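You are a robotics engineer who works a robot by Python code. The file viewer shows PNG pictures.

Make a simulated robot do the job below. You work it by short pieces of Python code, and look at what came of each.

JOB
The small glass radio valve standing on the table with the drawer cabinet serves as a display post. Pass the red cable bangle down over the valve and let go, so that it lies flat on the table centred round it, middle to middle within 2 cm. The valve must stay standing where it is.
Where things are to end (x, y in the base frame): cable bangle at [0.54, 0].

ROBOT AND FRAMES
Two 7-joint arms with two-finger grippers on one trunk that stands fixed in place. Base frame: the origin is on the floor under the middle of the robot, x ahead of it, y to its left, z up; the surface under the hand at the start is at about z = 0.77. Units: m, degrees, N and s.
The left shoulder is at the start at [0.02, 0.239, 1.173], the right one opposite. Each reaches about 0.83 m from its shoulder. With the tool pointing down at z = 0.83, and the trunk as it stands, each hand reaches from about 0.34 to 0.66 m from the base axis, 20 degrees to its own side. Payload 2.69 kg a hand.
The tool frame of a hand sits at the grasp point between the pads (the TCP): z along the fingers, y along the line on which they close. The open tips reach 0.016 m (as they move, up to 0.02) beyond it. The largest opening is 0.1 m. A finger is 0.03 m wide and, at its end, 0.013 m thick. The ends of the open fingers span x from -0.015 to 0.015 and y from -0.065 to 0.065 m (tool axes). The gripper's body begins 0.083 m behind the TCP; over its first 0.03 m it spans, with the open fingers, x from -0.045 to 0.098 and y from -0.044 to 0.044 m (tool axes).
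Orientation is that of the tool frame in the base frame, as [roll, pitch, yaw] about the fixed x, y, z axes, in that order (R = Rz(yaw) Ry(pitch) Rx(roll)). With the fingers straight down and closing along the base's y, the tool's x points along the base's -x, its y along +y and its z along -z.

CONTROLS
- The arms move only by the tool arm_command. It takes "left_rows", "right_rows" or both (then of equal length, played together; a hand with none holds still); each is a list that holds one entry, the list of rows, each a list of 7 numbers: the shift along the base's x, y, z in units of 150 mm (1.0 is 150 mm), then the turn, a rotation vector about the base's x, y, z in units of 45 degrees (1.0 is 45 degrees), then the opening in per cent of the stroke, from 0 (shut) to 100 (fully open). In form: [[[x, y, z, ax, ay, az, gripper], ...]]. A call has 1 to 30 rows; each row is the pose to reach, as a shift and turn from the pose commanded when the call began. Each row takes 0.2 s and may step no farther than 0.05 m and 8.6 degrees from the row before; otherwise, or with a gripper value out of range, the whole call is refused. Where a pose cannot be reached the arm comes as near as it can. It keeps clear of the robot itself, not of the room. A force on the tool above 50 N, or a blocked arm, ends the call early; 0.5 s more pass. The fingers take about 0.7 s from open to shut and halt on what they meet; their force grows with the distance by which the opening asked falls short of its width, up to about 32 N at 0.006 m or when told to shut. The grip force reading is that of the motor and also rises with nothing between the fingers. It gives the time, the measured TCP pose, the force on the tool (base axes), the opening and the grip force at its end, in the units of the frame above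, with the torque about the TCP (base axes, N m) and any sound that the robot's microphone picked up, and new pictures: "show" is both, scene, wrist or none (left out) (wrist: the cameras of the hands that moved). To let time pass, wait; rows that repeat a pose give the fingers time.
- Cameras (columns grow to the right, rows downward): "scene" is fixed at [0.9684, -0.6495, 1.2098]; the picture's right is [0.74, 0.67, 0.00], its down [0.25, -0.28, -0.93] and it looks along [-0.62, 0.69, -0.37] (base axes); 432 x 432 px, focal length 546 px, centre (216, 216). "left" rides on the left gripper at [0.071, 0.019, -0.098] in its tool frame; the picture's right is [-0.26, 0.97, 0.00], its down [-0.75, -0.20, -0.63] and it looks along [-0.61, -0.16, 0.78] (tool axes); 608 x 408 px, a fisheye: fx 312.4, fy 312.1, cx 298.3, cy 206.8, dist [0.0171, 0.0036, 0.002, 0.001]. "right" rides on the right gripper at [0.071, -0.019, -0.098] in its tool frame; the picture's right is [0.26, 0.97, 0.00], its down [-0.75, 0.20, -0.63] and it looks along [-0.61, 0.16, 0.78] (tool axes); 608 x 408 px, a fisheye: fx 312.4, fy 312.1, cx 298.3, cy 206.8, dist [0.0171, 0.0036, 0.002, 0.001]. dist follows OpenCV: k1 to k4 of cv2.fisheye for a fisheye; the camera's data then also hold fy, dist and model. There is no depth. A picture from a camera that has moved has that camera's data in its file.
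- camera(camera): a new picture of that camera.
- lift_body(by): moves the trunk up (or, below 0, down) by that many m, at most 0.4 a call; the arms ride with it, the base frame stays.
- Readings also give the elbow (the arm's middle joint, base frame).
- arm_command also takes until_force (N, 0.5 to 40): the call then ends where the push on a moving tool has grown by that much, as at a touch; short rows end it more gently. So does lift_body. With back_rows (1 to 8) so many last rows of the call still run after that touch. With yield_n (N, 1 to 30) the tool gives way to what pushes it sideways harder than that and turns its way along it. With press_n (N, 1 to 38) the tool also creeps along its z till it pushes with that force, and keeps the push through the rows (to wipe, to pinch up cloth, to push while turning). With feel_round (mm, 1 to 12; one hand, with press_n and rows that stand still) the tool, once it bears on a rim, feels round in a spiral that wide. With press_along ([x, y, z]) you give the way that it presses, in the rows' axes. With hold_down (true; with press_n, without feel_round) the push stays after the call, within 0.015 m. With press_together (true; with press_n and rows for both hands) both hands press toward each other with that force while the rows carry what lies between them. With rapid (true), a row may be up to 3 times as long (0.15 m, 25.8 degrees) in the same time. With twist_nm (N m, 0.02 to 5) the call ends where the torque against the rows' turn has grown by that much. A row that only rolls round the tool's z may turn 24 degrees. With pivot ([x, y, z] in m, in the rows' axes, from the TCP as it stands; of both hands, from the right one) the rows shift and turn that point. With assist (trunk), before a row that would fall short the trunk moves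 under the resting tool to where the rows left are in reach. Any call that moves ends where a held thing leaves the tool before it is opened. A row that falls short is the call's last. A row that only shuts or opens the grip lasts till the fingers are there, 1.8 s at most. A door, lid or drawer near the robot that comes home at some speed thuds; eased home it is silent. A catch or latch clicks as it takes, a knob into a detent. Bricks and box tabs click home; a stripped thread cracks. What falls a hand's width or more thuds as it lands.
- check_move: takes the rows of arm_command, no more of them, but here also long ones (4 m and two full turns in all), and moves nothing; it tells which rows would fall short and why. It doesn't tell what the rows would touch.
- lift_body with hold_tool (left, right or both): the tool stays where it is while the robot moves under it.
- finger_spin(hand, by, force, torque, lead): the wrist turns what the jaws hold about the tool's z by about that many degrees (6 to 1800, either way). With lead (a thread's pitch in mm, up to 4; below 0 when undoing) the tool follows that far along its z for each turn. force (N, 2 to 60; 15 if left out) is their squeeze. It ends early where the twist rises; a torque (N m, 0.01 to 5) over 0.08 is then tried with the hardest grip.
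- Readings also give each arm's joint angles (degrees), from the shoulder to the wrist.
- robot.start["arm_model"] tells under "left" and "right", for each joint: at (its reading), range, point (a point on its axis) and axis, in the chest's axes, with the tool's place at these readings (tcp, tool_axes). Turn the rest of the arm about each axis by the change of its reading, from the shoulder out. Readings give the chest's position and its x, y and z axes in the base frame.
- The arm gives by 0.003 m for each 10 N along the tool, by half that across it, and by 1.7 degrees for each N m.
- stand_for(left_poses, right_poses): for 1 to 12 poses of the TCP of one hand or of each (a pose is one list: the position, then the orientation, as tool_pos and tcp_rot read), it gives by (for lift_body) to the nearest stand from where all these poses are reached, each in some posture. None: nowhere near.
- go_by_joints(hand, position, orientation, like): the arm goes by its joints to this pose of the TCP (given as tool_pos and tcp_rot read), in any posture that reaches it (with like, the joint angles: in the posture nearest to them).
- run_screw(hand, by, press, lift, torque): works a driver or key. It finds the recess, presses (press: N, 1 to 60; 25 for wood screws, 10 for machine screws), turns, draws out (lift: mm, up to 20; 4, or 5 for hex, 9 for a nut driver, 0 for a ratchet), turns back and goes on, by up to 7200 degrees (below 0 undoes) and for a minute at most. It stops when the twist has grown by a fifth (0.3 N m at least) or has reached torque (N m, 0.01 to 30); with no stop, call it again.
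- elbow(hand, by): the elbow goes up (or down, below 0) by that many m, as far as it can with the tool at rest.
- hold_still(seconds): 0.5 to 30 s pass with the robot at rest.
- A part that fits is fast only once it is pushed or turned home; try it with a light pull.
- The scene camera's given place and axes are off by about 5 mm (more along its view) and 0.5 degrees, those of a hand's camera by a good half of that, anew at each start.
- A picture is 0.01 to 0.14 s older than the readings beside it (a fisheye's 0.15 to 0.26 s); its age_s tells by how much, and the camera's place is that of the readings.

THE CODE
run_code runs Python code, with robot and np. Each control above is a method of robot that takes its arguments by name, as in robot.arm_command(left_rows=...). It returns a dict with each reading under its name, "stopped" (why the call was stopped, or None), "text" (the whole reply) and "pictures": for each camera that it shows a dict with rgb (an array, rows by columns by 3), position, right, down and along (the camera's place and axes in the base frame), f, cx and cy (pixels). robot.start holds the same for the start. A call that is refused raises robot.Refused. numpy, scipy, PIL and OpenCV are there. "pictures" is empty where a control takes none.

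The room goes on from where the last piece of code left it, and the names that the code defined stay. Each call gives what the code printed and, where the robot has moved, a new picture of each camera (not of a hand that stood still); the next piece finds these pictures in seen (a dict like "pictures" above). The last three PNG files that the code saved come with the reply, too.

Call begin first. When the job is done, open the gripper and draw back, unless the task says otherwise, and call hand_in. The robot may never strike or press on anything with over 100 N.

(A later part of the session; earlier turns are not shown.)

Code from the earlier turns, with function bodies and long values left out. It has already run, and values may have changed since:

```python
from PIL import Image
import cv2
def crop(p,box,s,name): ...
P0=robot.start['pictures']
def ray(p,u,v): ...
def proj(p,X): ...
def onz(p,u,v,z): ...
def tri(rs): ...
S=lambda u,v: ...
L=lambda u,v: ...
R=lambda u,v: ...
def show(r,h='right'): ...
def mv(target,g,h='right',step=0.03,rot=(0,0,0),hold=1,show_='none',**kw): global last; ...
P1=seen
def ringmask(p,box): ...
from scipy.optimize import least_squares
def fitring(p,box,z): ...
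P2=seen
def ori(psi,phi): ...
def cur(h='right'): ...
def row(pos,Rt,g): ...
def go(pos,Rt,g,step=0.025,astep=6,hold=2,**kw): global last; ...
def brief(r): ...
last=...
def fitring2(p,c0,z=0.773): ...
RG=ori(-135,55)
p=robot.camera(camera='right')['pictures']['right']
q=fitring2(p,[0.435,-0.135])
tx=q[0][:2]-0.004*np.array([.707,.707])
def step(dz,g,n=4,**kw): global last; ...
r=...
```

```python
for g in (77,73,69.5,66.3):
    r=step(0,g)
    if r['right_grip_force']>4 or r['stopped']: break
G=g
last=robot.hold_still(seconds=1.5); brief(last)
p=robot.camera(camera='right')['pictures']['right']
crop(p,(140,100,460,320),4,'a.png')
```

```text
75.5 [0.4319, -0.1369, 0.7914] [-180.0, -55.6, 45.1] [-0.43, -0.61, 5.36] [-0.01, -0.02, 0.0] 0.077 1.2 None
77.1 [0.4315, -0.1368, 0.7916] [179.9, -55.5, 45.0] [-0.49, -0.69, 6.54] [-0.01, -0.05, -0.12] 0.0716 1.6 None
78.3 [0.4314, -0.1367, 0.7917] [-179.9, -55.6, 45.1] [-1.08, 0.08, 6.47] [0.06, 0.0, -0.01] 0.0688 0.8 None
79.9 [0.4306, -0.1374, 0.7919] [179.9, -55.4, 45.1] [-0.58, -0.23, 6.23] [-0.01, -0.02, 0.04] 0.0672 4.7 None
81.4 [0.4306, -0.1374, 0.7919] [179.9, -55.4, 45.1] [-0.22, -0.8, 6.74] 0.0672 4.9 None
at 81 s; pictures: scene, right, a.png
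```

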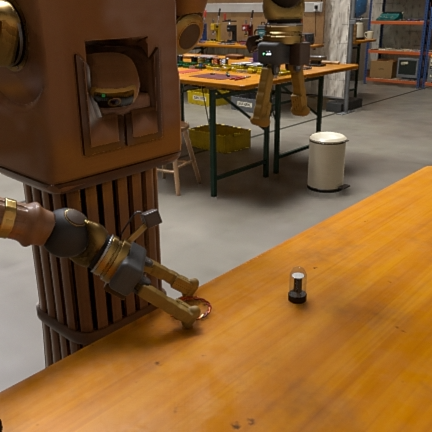

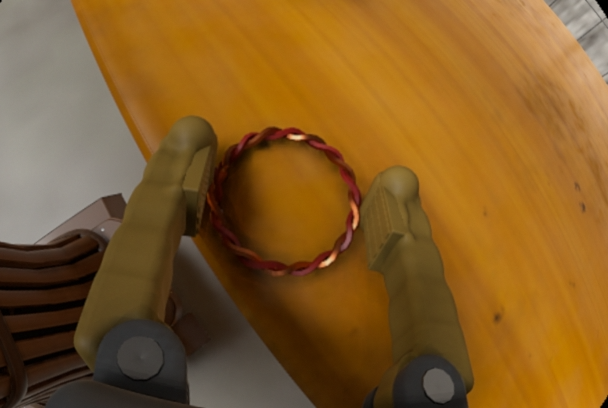

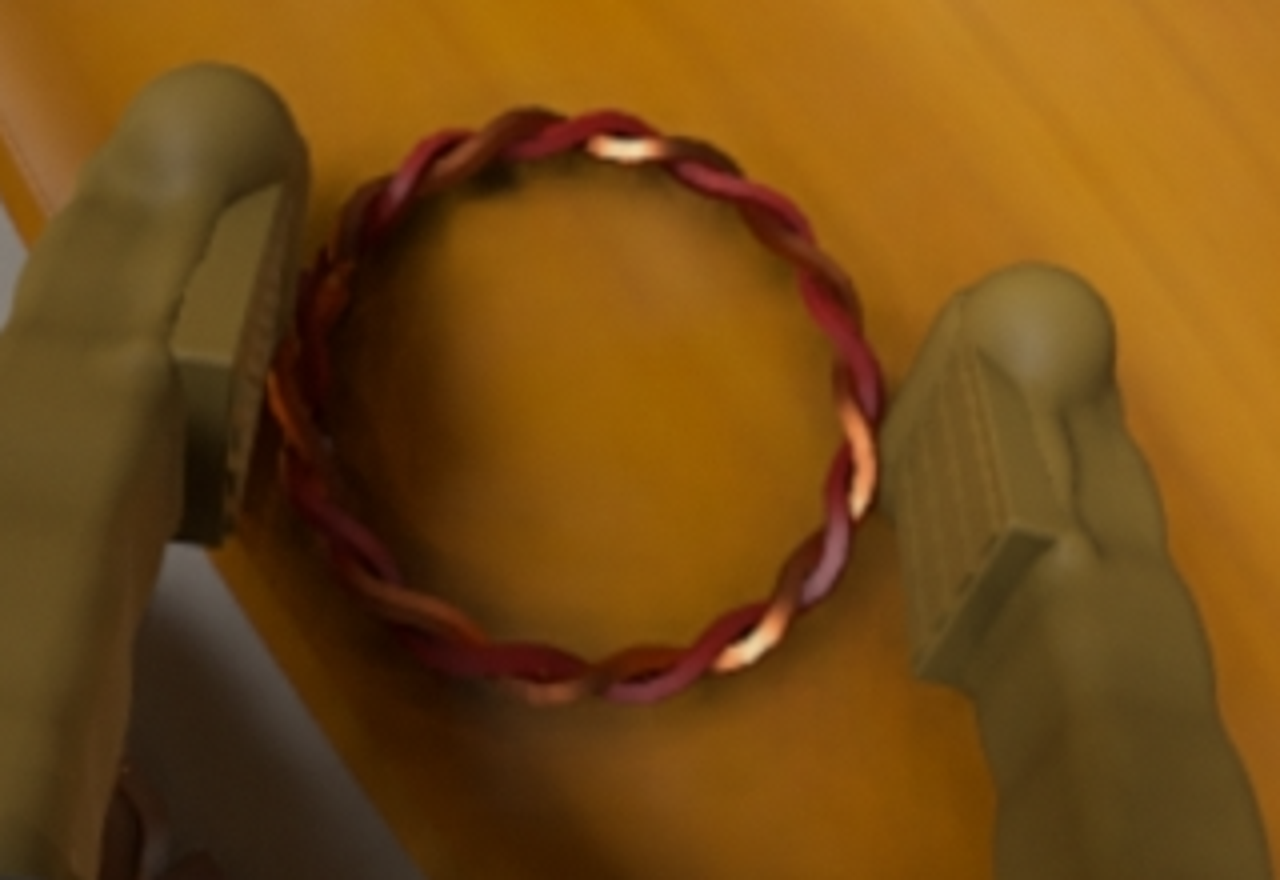

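```python
G=65.2
r=step(0,G,n=5)
last=robot.hold_still(seconds=1.0); brief(last)
for i in range(8):
    r=step(0.0015,G,n=3)
    if r['stopped']: break
for i in range(2):
    last=robot.hold_still(seconds=2); brief(last)
p=robot.camera(camera='right')['pictures']['right']
crop(p,(140,100,460,320),3,'a.png')
crop(robot.camera(camera='scene')['pictures']['scene'],(140,250,240,340),8,'c.png')
```

```text
82.6 [0.4306, -0.1374, 0.7919] [179.9, -55.4, 45.1] [-0.37, -0.77, 6.67] [0.01, 0.01, 0.02] 0.0672 4.4 None
83.6 [0.4306, -0.1374, 0.7919] [179.9, -55.4, 45.0] [-0.02, -0.63, 6.82] 0.0672 4.8 None
84.3 [0.4306, -0.1374, 0.7919] [-180.0, -55.4, 45.0] [-0.81, 0.19, 4.18] [0.03, -0.07, 0.04] 0.0672 4.8 None
85.0 [0.4309, -0.1376, 0.7914] [-179.9, -55.3, 44.9] [0.04, -0.24, 0.13] [-0.02, 0.03, 0.0] 0.0672 4.3 None
85.7 [0.4314, -0.1377, 0.7934] [-179.9, -55.4, 44.8] [0.41, 0.07, -0.57] [0.01, 0.02, -0.01] 0.0672 4.9 None
86.4 [0.4318, -0.1369, 0.7951] [-179.9, -55.4, 44.8] [-0.24, 0.3, -0.26] [-0.02, 0.0, 0.0] 0.0672 4.7 None
87.1 [0.4317, -0.1371, 0.7961] [-179.9, -55.4, 44.8] [0.27, -0.13, -0.19] [-0.01, 0.0, -0.01] 0.0672 4.6 None
87.8 [0.4306, -0.1377, 0.7968] [-179.9, -55.4, 44.8] [0.23, 0.2, -0.08] [0.01, 0.01, 0.01] 0.0672 4.6 None
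88.5 [0.4321, -0.1378, 0.7983] [180.0, -55.4, 44.8] [-0.11, -0.16, -0.2] [-0.02, 0.03, 0.01] 0.0672 4.3 None
89.3 [0.4326, -0.1373, 0.8002] [180.0, -55.4, 44.8] [-0.11, 0.03, -0.27] [-0.04, 0.0, 0.0] 0.0672 3.9 None
91.3 [0.4325, -0.1373, 0.8001] [-179.9, -55.4, 44.8] [0.06, -0.16, -0.14] 0.0672 4.5 None
93.3 [0.4325, -0.1373, 0.8001] [-179.9, -55.4, 44.8] [0.04, -0.02, -0.13] 0.0672 4.2 None
at 93 s; pictures: scene, right, a.png, c.png
```

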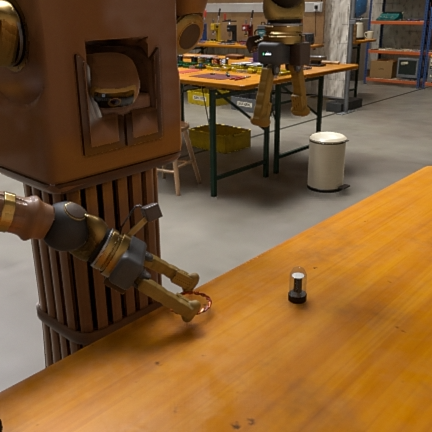

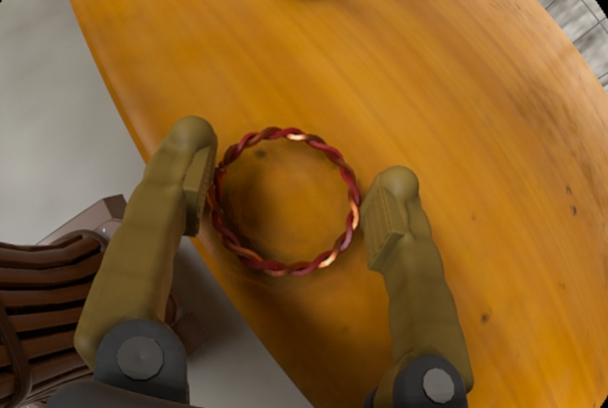

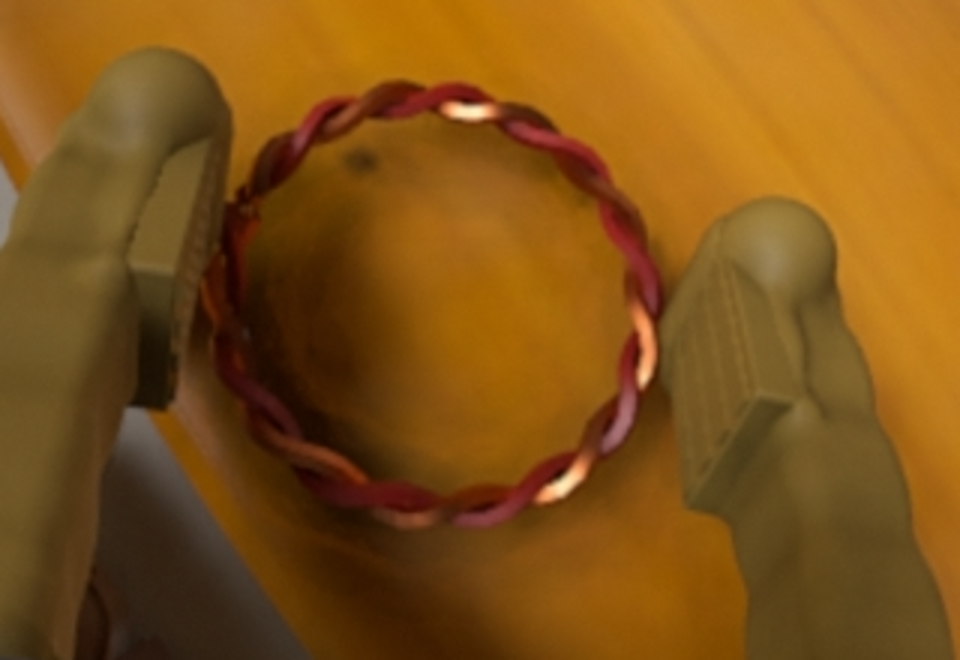

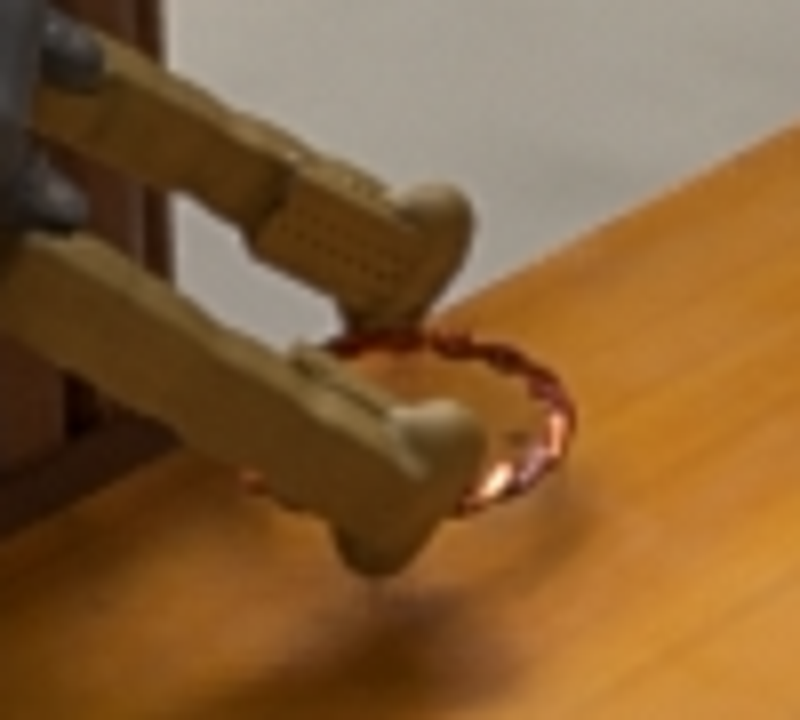

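```python
R1=lambda u,v:ray(P1['right'],220+u/5-.5,60+v/5-.5)
print('disc',tri([L(597,560),R1(548,926),ray(P2['right'],353,322)]))
print('basetop',tri([L(622,470),R(375,565),R1(535,800)]))
D=tri([L(597,560),R1(548,926),ray(P2['right'],353,322)])[0]
o,d=S(686,178); t=np.linalg.norm(D-o); 
print('scene scale mm/px',t/546*1000,'top above disc',(178-115)/7*t/546/np.cos(np.radians(30)),'height',(355-115)/7*t/546/np.cos(np.radians(30)))
ph=p
for z in (0.780,0.783,0.786): print(z,fitring2(ph,[0.435,-0.135],z))
print(last['right_tool_pos'])
pl=robot.camera(camera='left')['pictures']['left']; Image.fromarray(pl['rgb']).save('a.png')
```

```text
disc (array([0.54601134, 0.00099046, 0.81505106]), [np.float64(0.0007818284876746069), np.float64(0.001216377707129819), np.float64(0.0014782903003904698)])
basetop (array([0.54691771, 0.00078879, 0.7785459 ]), [np.float64(0.0006839840852998773), np.float64(0.0004426426217698284), np.float64(0.0008125637738174446)])
scene scale mm/px 1.5939083189970984 top above disc 0.016564381146658057 height 0.06310240436822116
0.78 (array([ 0.4342, -0.1327,  0.0331]), 3403)
0.783 (array([ 0.4332, -0.1332,  0.0324]), 3443)
0.786 (array([ 0.4322, -0.1336,  0.0317]), 3405)
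[0.4325, -0.1373, 0.8001]
at 93 s; pictures: a.png
```

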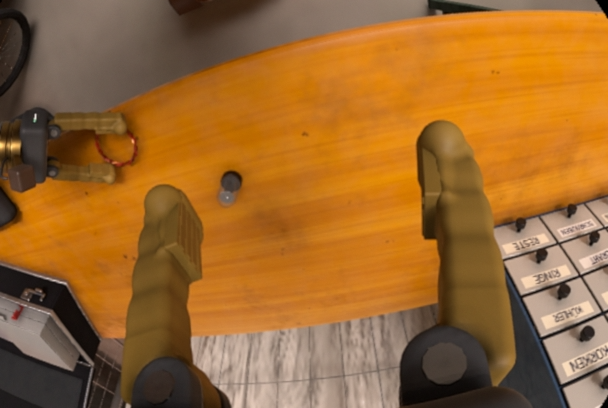

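```python
r=go([0.485,-0.075,0.803],None,G,step=0.006,hold=1)
if not r['stopped']:
    r=go([0.487,-0.072,0.870],None,G,step=0.006,hold=2)
p=robot.camera(camera='right')['pictures']['right']
print(fitring2(p,np.array(last['right_tool_pos'][:2])+[0.001,0.004],last['right_tool_pos'][2]-0.017))
```

```text
{'right_tool_pos': [0.4824, -0.0754, 0.8027], 'right_tcp_rot': [-179.8, -55.4, 44.8], 'right_contact_force': [-0.8, -0.1, 0.1], 'right_wrist_torque': [0.01, 0.01, 0.01], 'right_finger_gap': 0.0672, 'right_grip_force': 4.8, 'right_joint angles': [65.3, 43.8, 74.3, 107.9, -1.0, 26.7, 74.9], "right joints allow a turn about the tool's z of": [180.0, -270.0]} stopped None t 96.5
{'right_tool_pos': [0.4889, -0.0722, 0.8715], 'right_tcp_rot': [-179.9, -55.4, 44.8], 'right_contact_force': [1.0, -0.2, 0.3], 'right_mean force': [0.02, 0.07, 0.11], 'right_wrist_torque': [-0.03, -0.01, 0.02], 'right_finger_gap': 0.0672, 'right_grip_force': 4.4, 'right_joint angles': [78.1, 45.5, 70.0, 115.7, 10.2, 30.2, 72.8], "right joints allow a turn about the tool's z of": [170.0, -260.0]} stopped None t 99.7
(array([ 0.49  , -0.0676,  0.0322]), 2696)
at 100 s; pictures: scene, right
```

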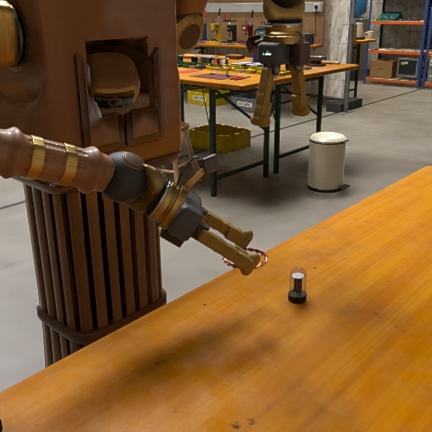

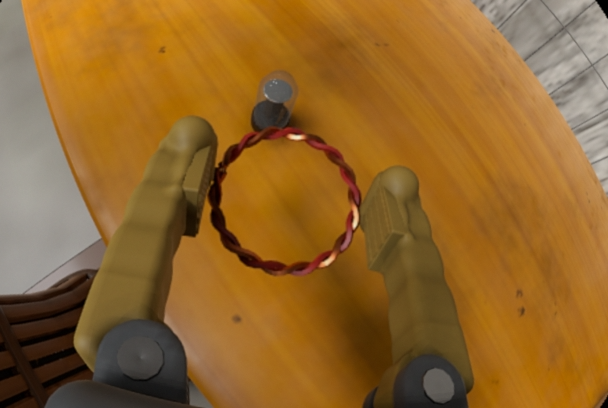

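```python
print(onz(p,277.5,91,0.815),onz(p,271,114,0.780))
V=onz(p,277.5,91,0.815)
assert np.hypot(V[0]-0.545,V[1]-0.001)<0.008
off=np.array([0.001,0.0043])
r=go([V[0]-off[0],V[1]-off[1],0.870],None,G,step=0.006,hold=3)
p=robot.camera(camera='right')['pictures']['right']
print(fitring2(p,np.array(last['right_tool_pos'][:2])+off,last['right_tool_pos'][2]-0.017))
print(proj(p,[[V[0],V[1],0.815],[V[0],V[1],0.78]]))
crop(p,(140,100,460,320),4,'a.png')
crop(robot.camera(camera='scene')['pictures']['scene'],(240,210,350,320),7,'c.png')
```

```text
[0.54081723 0.00198073 0.815     ] [0.54294337 0.00448038 0.78      ]
{'right_tool_pos': [0.5391, -0.0003, 0.8695], 'right_tcp_rot': [-179.9, -55.5, 44.9], 'right_contact_force': [0.7, 0.3, 0.1], 'right_mean force': [0.34, 0.2, -0.04], 'right_wrist_torque': [0.01, 0.04, -0.01], 'right_finger_gap': 0.0672, 'right_grip_force': 4.5, 'right_joint angles': [79.7, 30.3, 70.7, 101.3, 16.0, 29.6, 73.4], "right joints allow a turn about the tool's z of": [180.0, -220.0]} stopped None t 103.3
(array([0.5419, 0.0042, 0.0321]), 2899)
[[275.62086165 219.88546725]
 [268.12976779 231.51536052]]
at 103 s; pictures: scene, right, a.png, c.png
```

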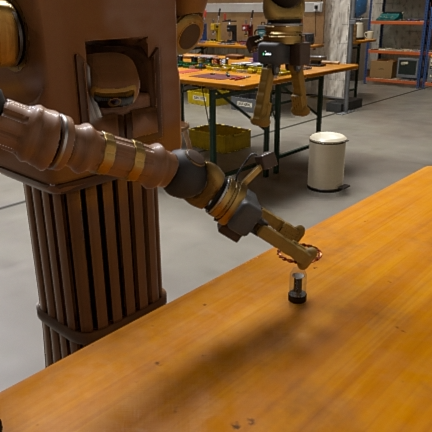

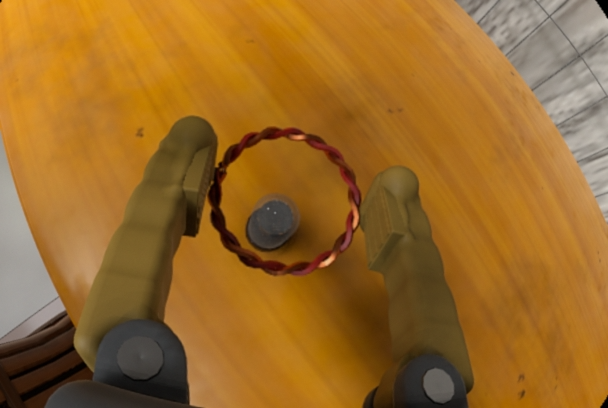

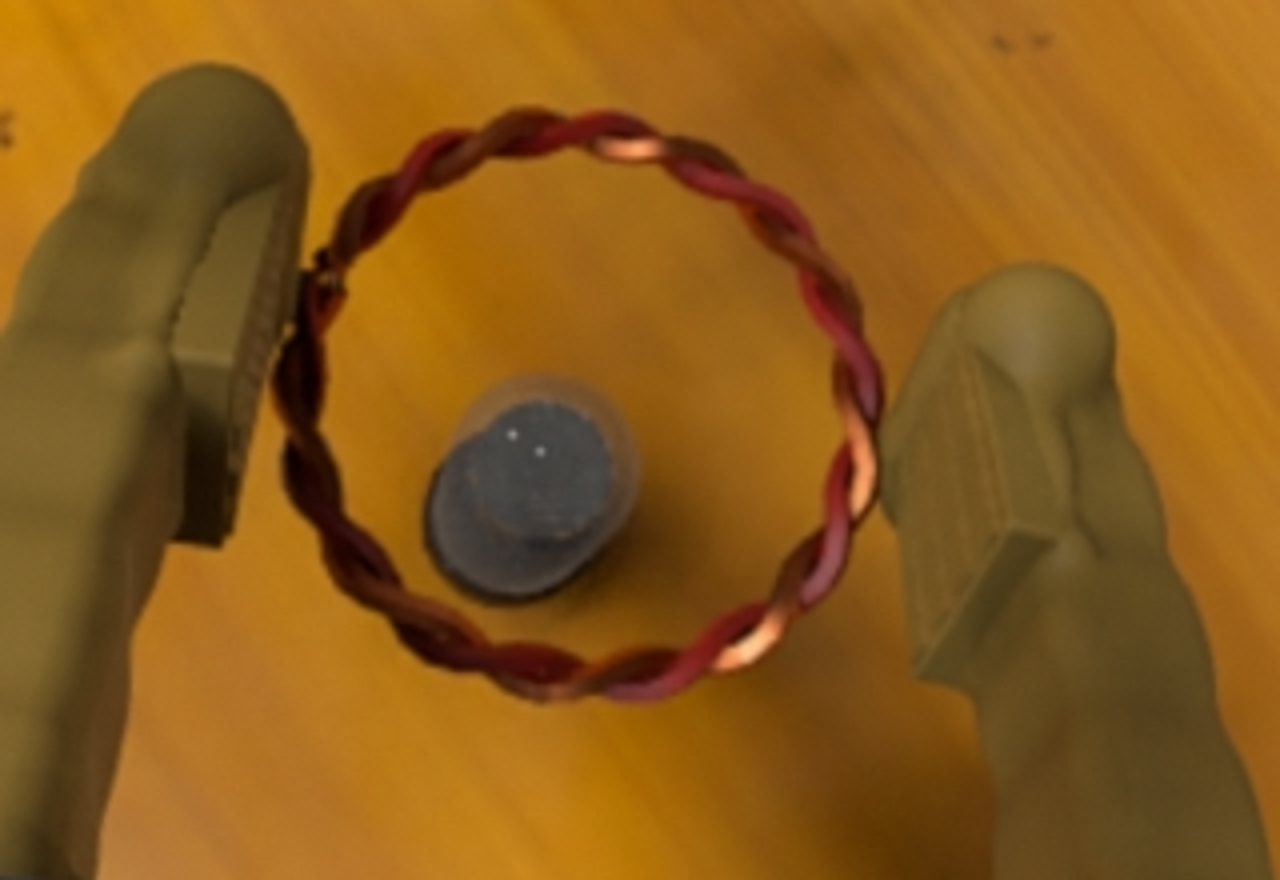

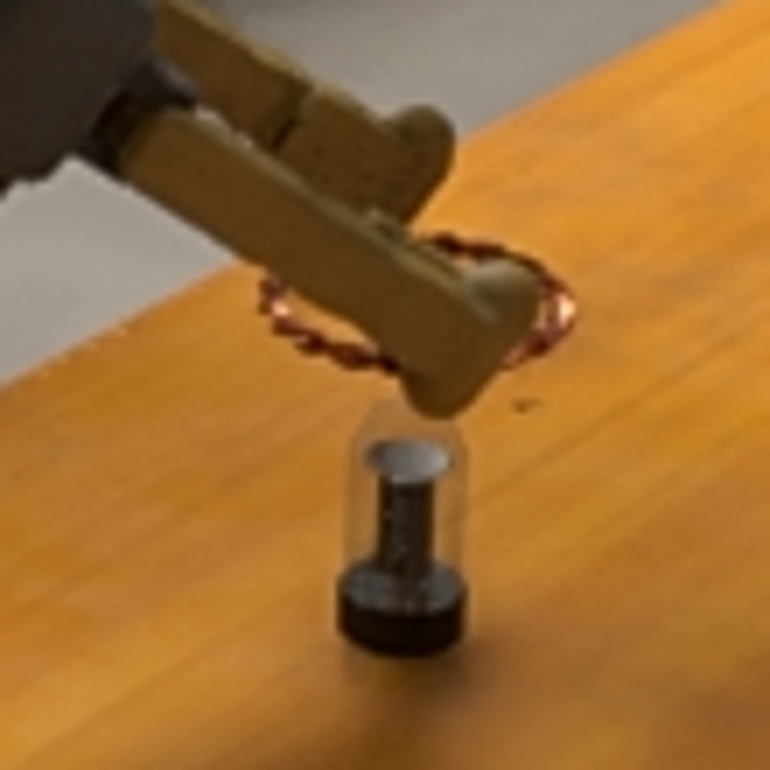

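```python
print(onz(p,140+540/4-.5,100+470/4-.5,0.815),onz(p,140+510/4-.5,100+515/4-.5,0.780))
r=go([0.5392,-0.001,0.825],None,G,step=0.004,hold=2,until_force=2.5)
p=robot.camera(camera='right')['pictures']['right']
print(fitring2(p,np.array(last['right_tool_pos'][:2])+off,last['right_tool_pos'][2]-0.017))
crop(p,(140,100,460,320),4,'a.png')
```

```text
[0.5412369  0.00368704 0.815     ] [0.54145063 0.00422325 0.78      ]
{'right_tool_pos': [0.5387, -0.0008, 0.8254], 'right_tcp_rot': [-179.9, -55.5, 44.9], 'right_contact_force': [0.5, -0.2, -0.1], 'right_mean force': [-0.21, 0.4, -0.47], 'right_wrist_torque': [0.0, -0.02, 0.01], 'right_finger_gap': 0.0672, 'right_grip_force': 4.0, 'right_joint angles': [72.4, 29.1, 72.7, 95.8, 9.9, 27.1, 73.8], "right joints allow a turn about the tool's z of": [180.0, -220.0]} stopped None t 106.3
(array([0.5416, 0.0033, 0.0319]), 2878)
at 106 s; pictures: scene, right, a.png
```

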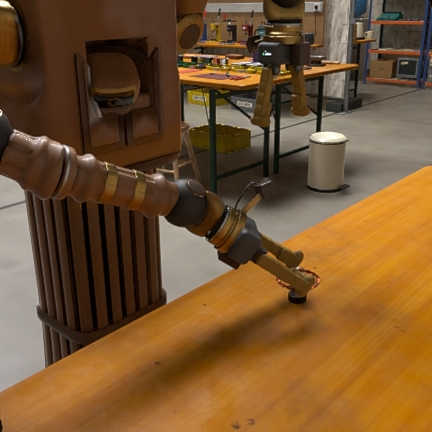

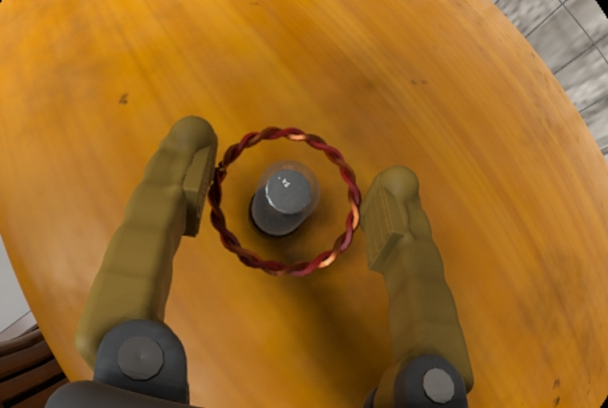

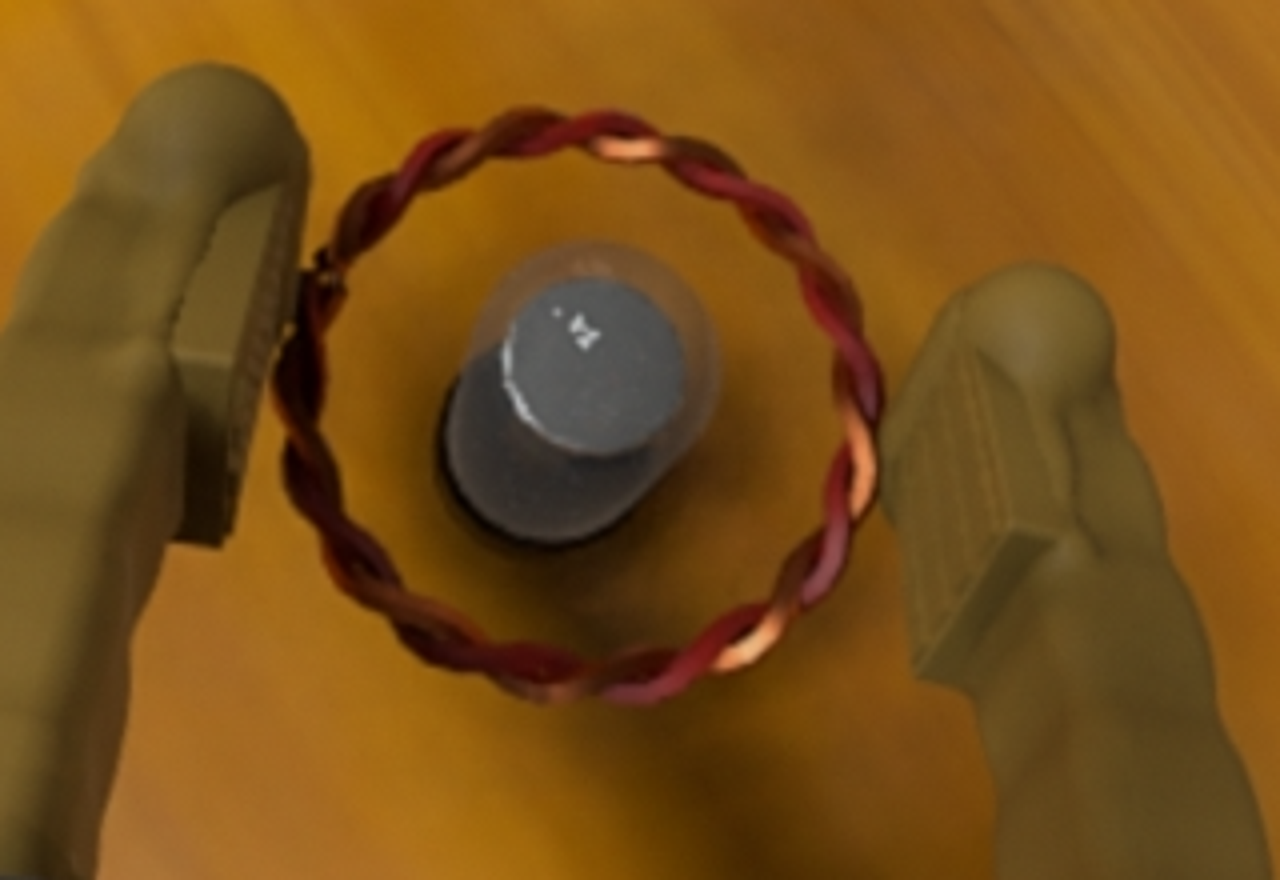

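```python
r=go([0.5390,-0.001,0.797],None,G,step=0.004,hold=2,until_force=2.5)
for i in range(12):
    r=step(-0.001,G)
    if r['stopped'] or r['right_mean force'][2]>1.2: break
```

```text
{'right_tool_pos': [0.5396, -0.0016, 0.7964], 'right_tcp_rot': [-179.9, -55.5, 44.9], 'right_contact_force': [-0.7, 0.1, 0.1], 'right_mean force': [0.11, -0.21, -0.04], 'right_wrist_torque': [-0.01, 0.02, 0.01], 'right_finger_gap': 0.0672, 'right_grip_force': 4.6, 'right_joint angles': [67.8, 27.9, 74.3, 91.5, 6.2, 25.1, 74.0], "right joints allow a turn about the tool's z of": [190.0, -220.0]} stopped None t 108.5
109.4 [0.5398, -0.0028, 0.7955] [-179.9, -55.5, 44.9] [-0.03, 0.01, 0.06] [0.0, 0.0, 0.02] 0.0672 4.6 None
110.3 [0.5403, -0.0035, 0.7957] [-179.9, -55.5, 44.9] [-0.16, 0.16, -0.09] [0.0, -0.04, 0.01] 0.0672 4.1 None
111.2 [0.5399, -0.0017, 0.7948] [-179.9, -55.5, 44.9] [-0.1, -0.07, 0.06] [-0.03, 0.0, 0.0] 0.0672 5.0 None
112.1 [0.5414, -0.0015, 0.7917] [-179.9, -55.5, 44.9] [-0.15, 0.01, -0.09] [-0.04, 0.02, -0.03] 0.0672 4.3 None
113.0 [0.5408, -0.0025, 0.7913] [-179.9, -55.5, 44.9] [0.03, 0.13, 0.05] [-0.02, -0.02, 0.03] 0.0672 4.8 None
113.9 [0.5416, -0.002, 0.7925] [-179.9, -55.5, 44.9] [0.2, -0.13, 0.13] [0.0, -0.02, -0.05] 0.0672 4.6 None
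114.8 [0.5416, -0.0023, 0.7924] [-179.9, -55.5, 45.0] [0.54, -0.52, 2.42] [0.05, -0.05, 0.04] 0.0672 5.1 None
at 115 s; pictures: scene, right
```

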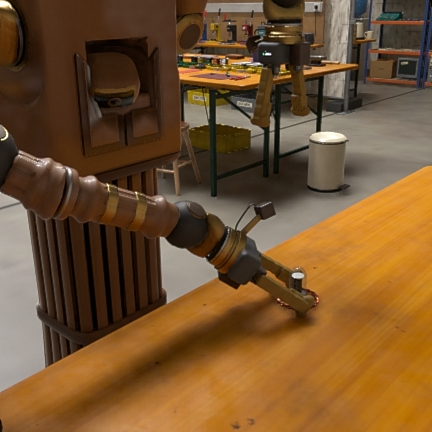

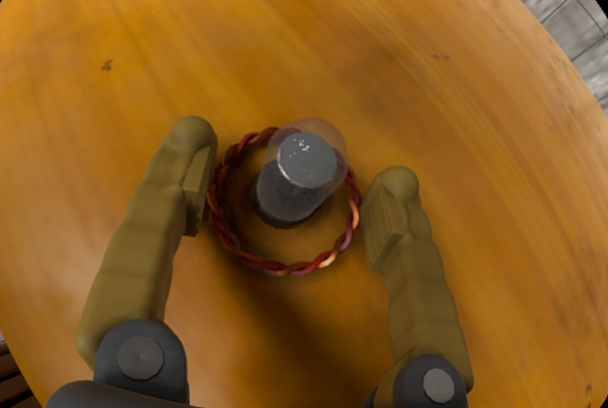

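```python
last=robot.arm_command(right_rows=[[[0,0,0,0,0,0,g] for g in (70,75,80,85,90,90,90)]]); brief(last)
t=np.array(last['right_tool_pos'])
r=go(t+[0,0,0.02],None,90,step=0.005,hold=0)
r=go(t+[0,0,0.11],None,90,step=0.012,hold=2)
r=robot.hold_still(seconds=1); last=r
p=robot.camera(camera='right')['pictures']['right']; PE=p
print(fitring2(p,[0.542,0.003],0.773))
crop(p,(190,150,350,310),6,'a.png')
```

```text
117.6 [0.54, -0.003, 0.7895] [180.0, -55.2, 45.3] [-0.2, -0.27, 2.77] 0.0897 0.1 None
{'right_tool_pos': [0.5393, -0.0026, 0.8095], 'right_tcp_rot': [180.0, -55.1, 45.1], 'right_contact_force': [-0.5, 0.2, 0.7], 'right_wrist_torque': [0.02, 0.01, 0.0], 'right_finger_gap': 0.0897, 'right_grip_force': 0.0, 'right_joint angles': [70.4, 28.4, 73.0, 93.3, 8.5, 25.8, 73.7], "right joints allow a turn about the tool's z of": [180.0, -220.0]} stopped None t 119.0
{'right_tool_pos': [0.5415, -0.0027, 0.8989], 'right_tcp_rot': [-179.9, -55.2, 45.1], 'right_contact_force': [-0.2, 0.2, 0.4], 'right_mean force': [-0.33, -0.14, 0.55], 'right_wrist_torque': [0.01, 0.0, -0.03], 'right_finger_gap': 0.0897, 'right_grip_force': 0.0, 'right_joint angles': [85.4, 31.0, 68.8, 104.0, 21.2, 29.8, 72.7], "right joints allow a turn about the tool's z of": [170.0, -220.0]} stopped None t 121.1
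(array([0.5411, 0.0026, 0.0321]), 1146)
at 122 s; pictures: scene, right, a.png
```

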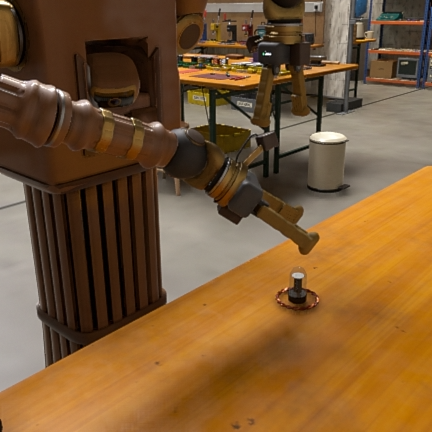

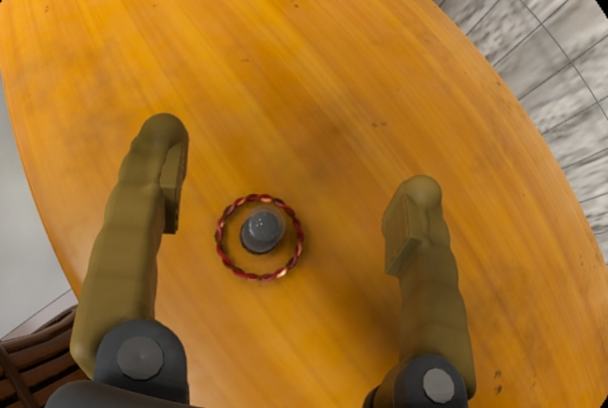

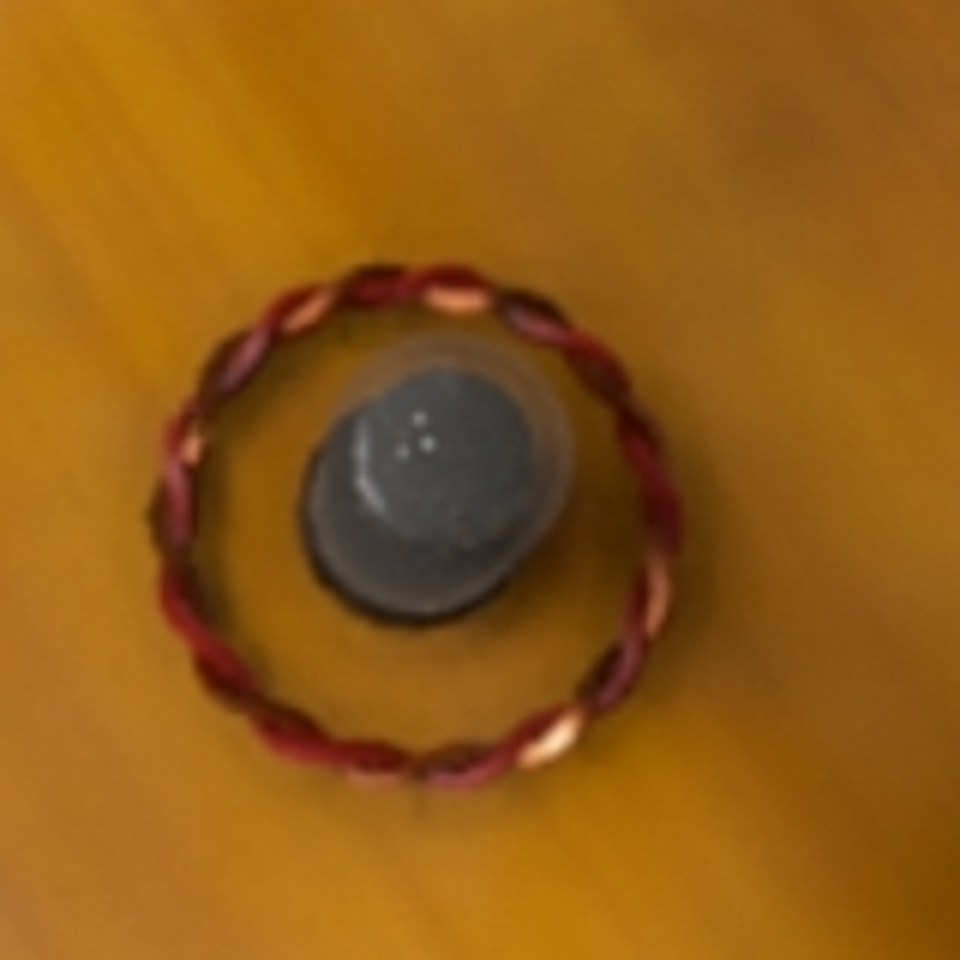

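```python
print('valve base',onz(PE,190+415/6-.5,150+515/6-.5,0.773))
r=go([0.47,-0.16,0.99],None,100,step=0.02,hold=2)
last=robot.hold_still(seconds=3)
s=robot.camera(camera='scene')['pictures']['scene']
W=Image.new('RGB',(1120,560))
for i,q in enumerate((P0['scene'],s)): W.paste(Image.fromarray(q['rgb']).crop((262,252,332,322)).resize((560,560),Image.BICUBIC),(560*i,0))
W.save('a.png')
pl=robot.camera(camera='left')['pictures']['left']; print(fitring2(pl,[0.542,0.002],0.773))
```

```text
valve base [0.54109374 0.00344047 0.773     ]
{'right_tool_pos': [0.4688, -0.1605, 0.9911], 'right_tcp_rot': [-179.8, -55.4, 45.0], 'right_contact_force': [-0.3, -0.3, 0.6], 'right_mean force': [-0.25, -0.87, 0.27], 'right_wrist_torque': [0.01, 0.01, 0.0], 'right_finger_gap': 0.0993, 'right_grip_force': 0.0, 'right_joint angles': [114.3, 62.5, 49.2, 129.4, 37.0, 20.7, 57.7], "right joints allow a turn about the tool's z of": [150.0, -360.0]} stopped None t 124.7
(array([ 5.468e-01, -2.000e-04,  3.200e-02]), 302)
at 128 s; pictures: scene, right, a.png
```

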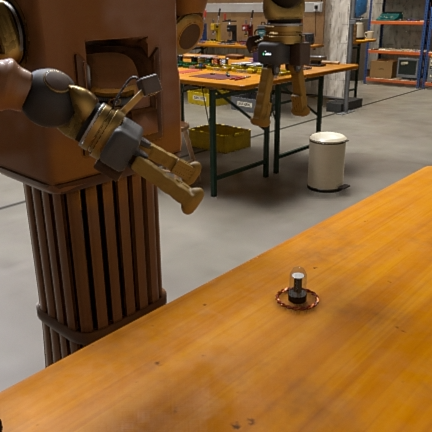

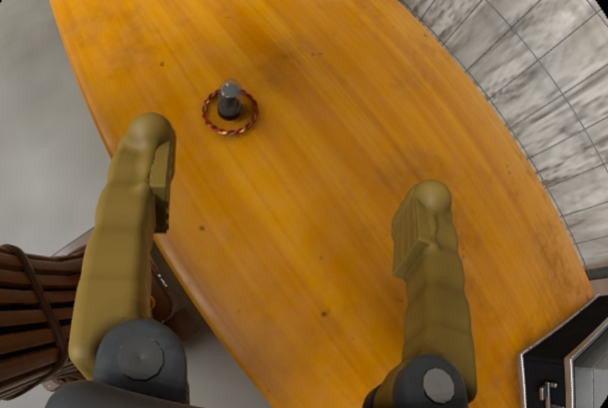

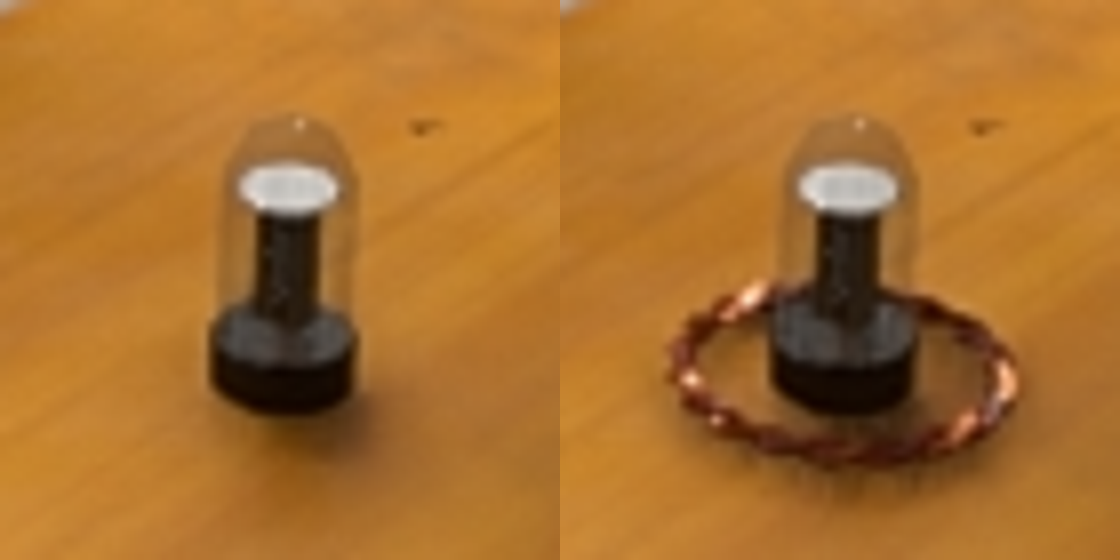

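Request:
hand_in()

```text
Handed in.
```

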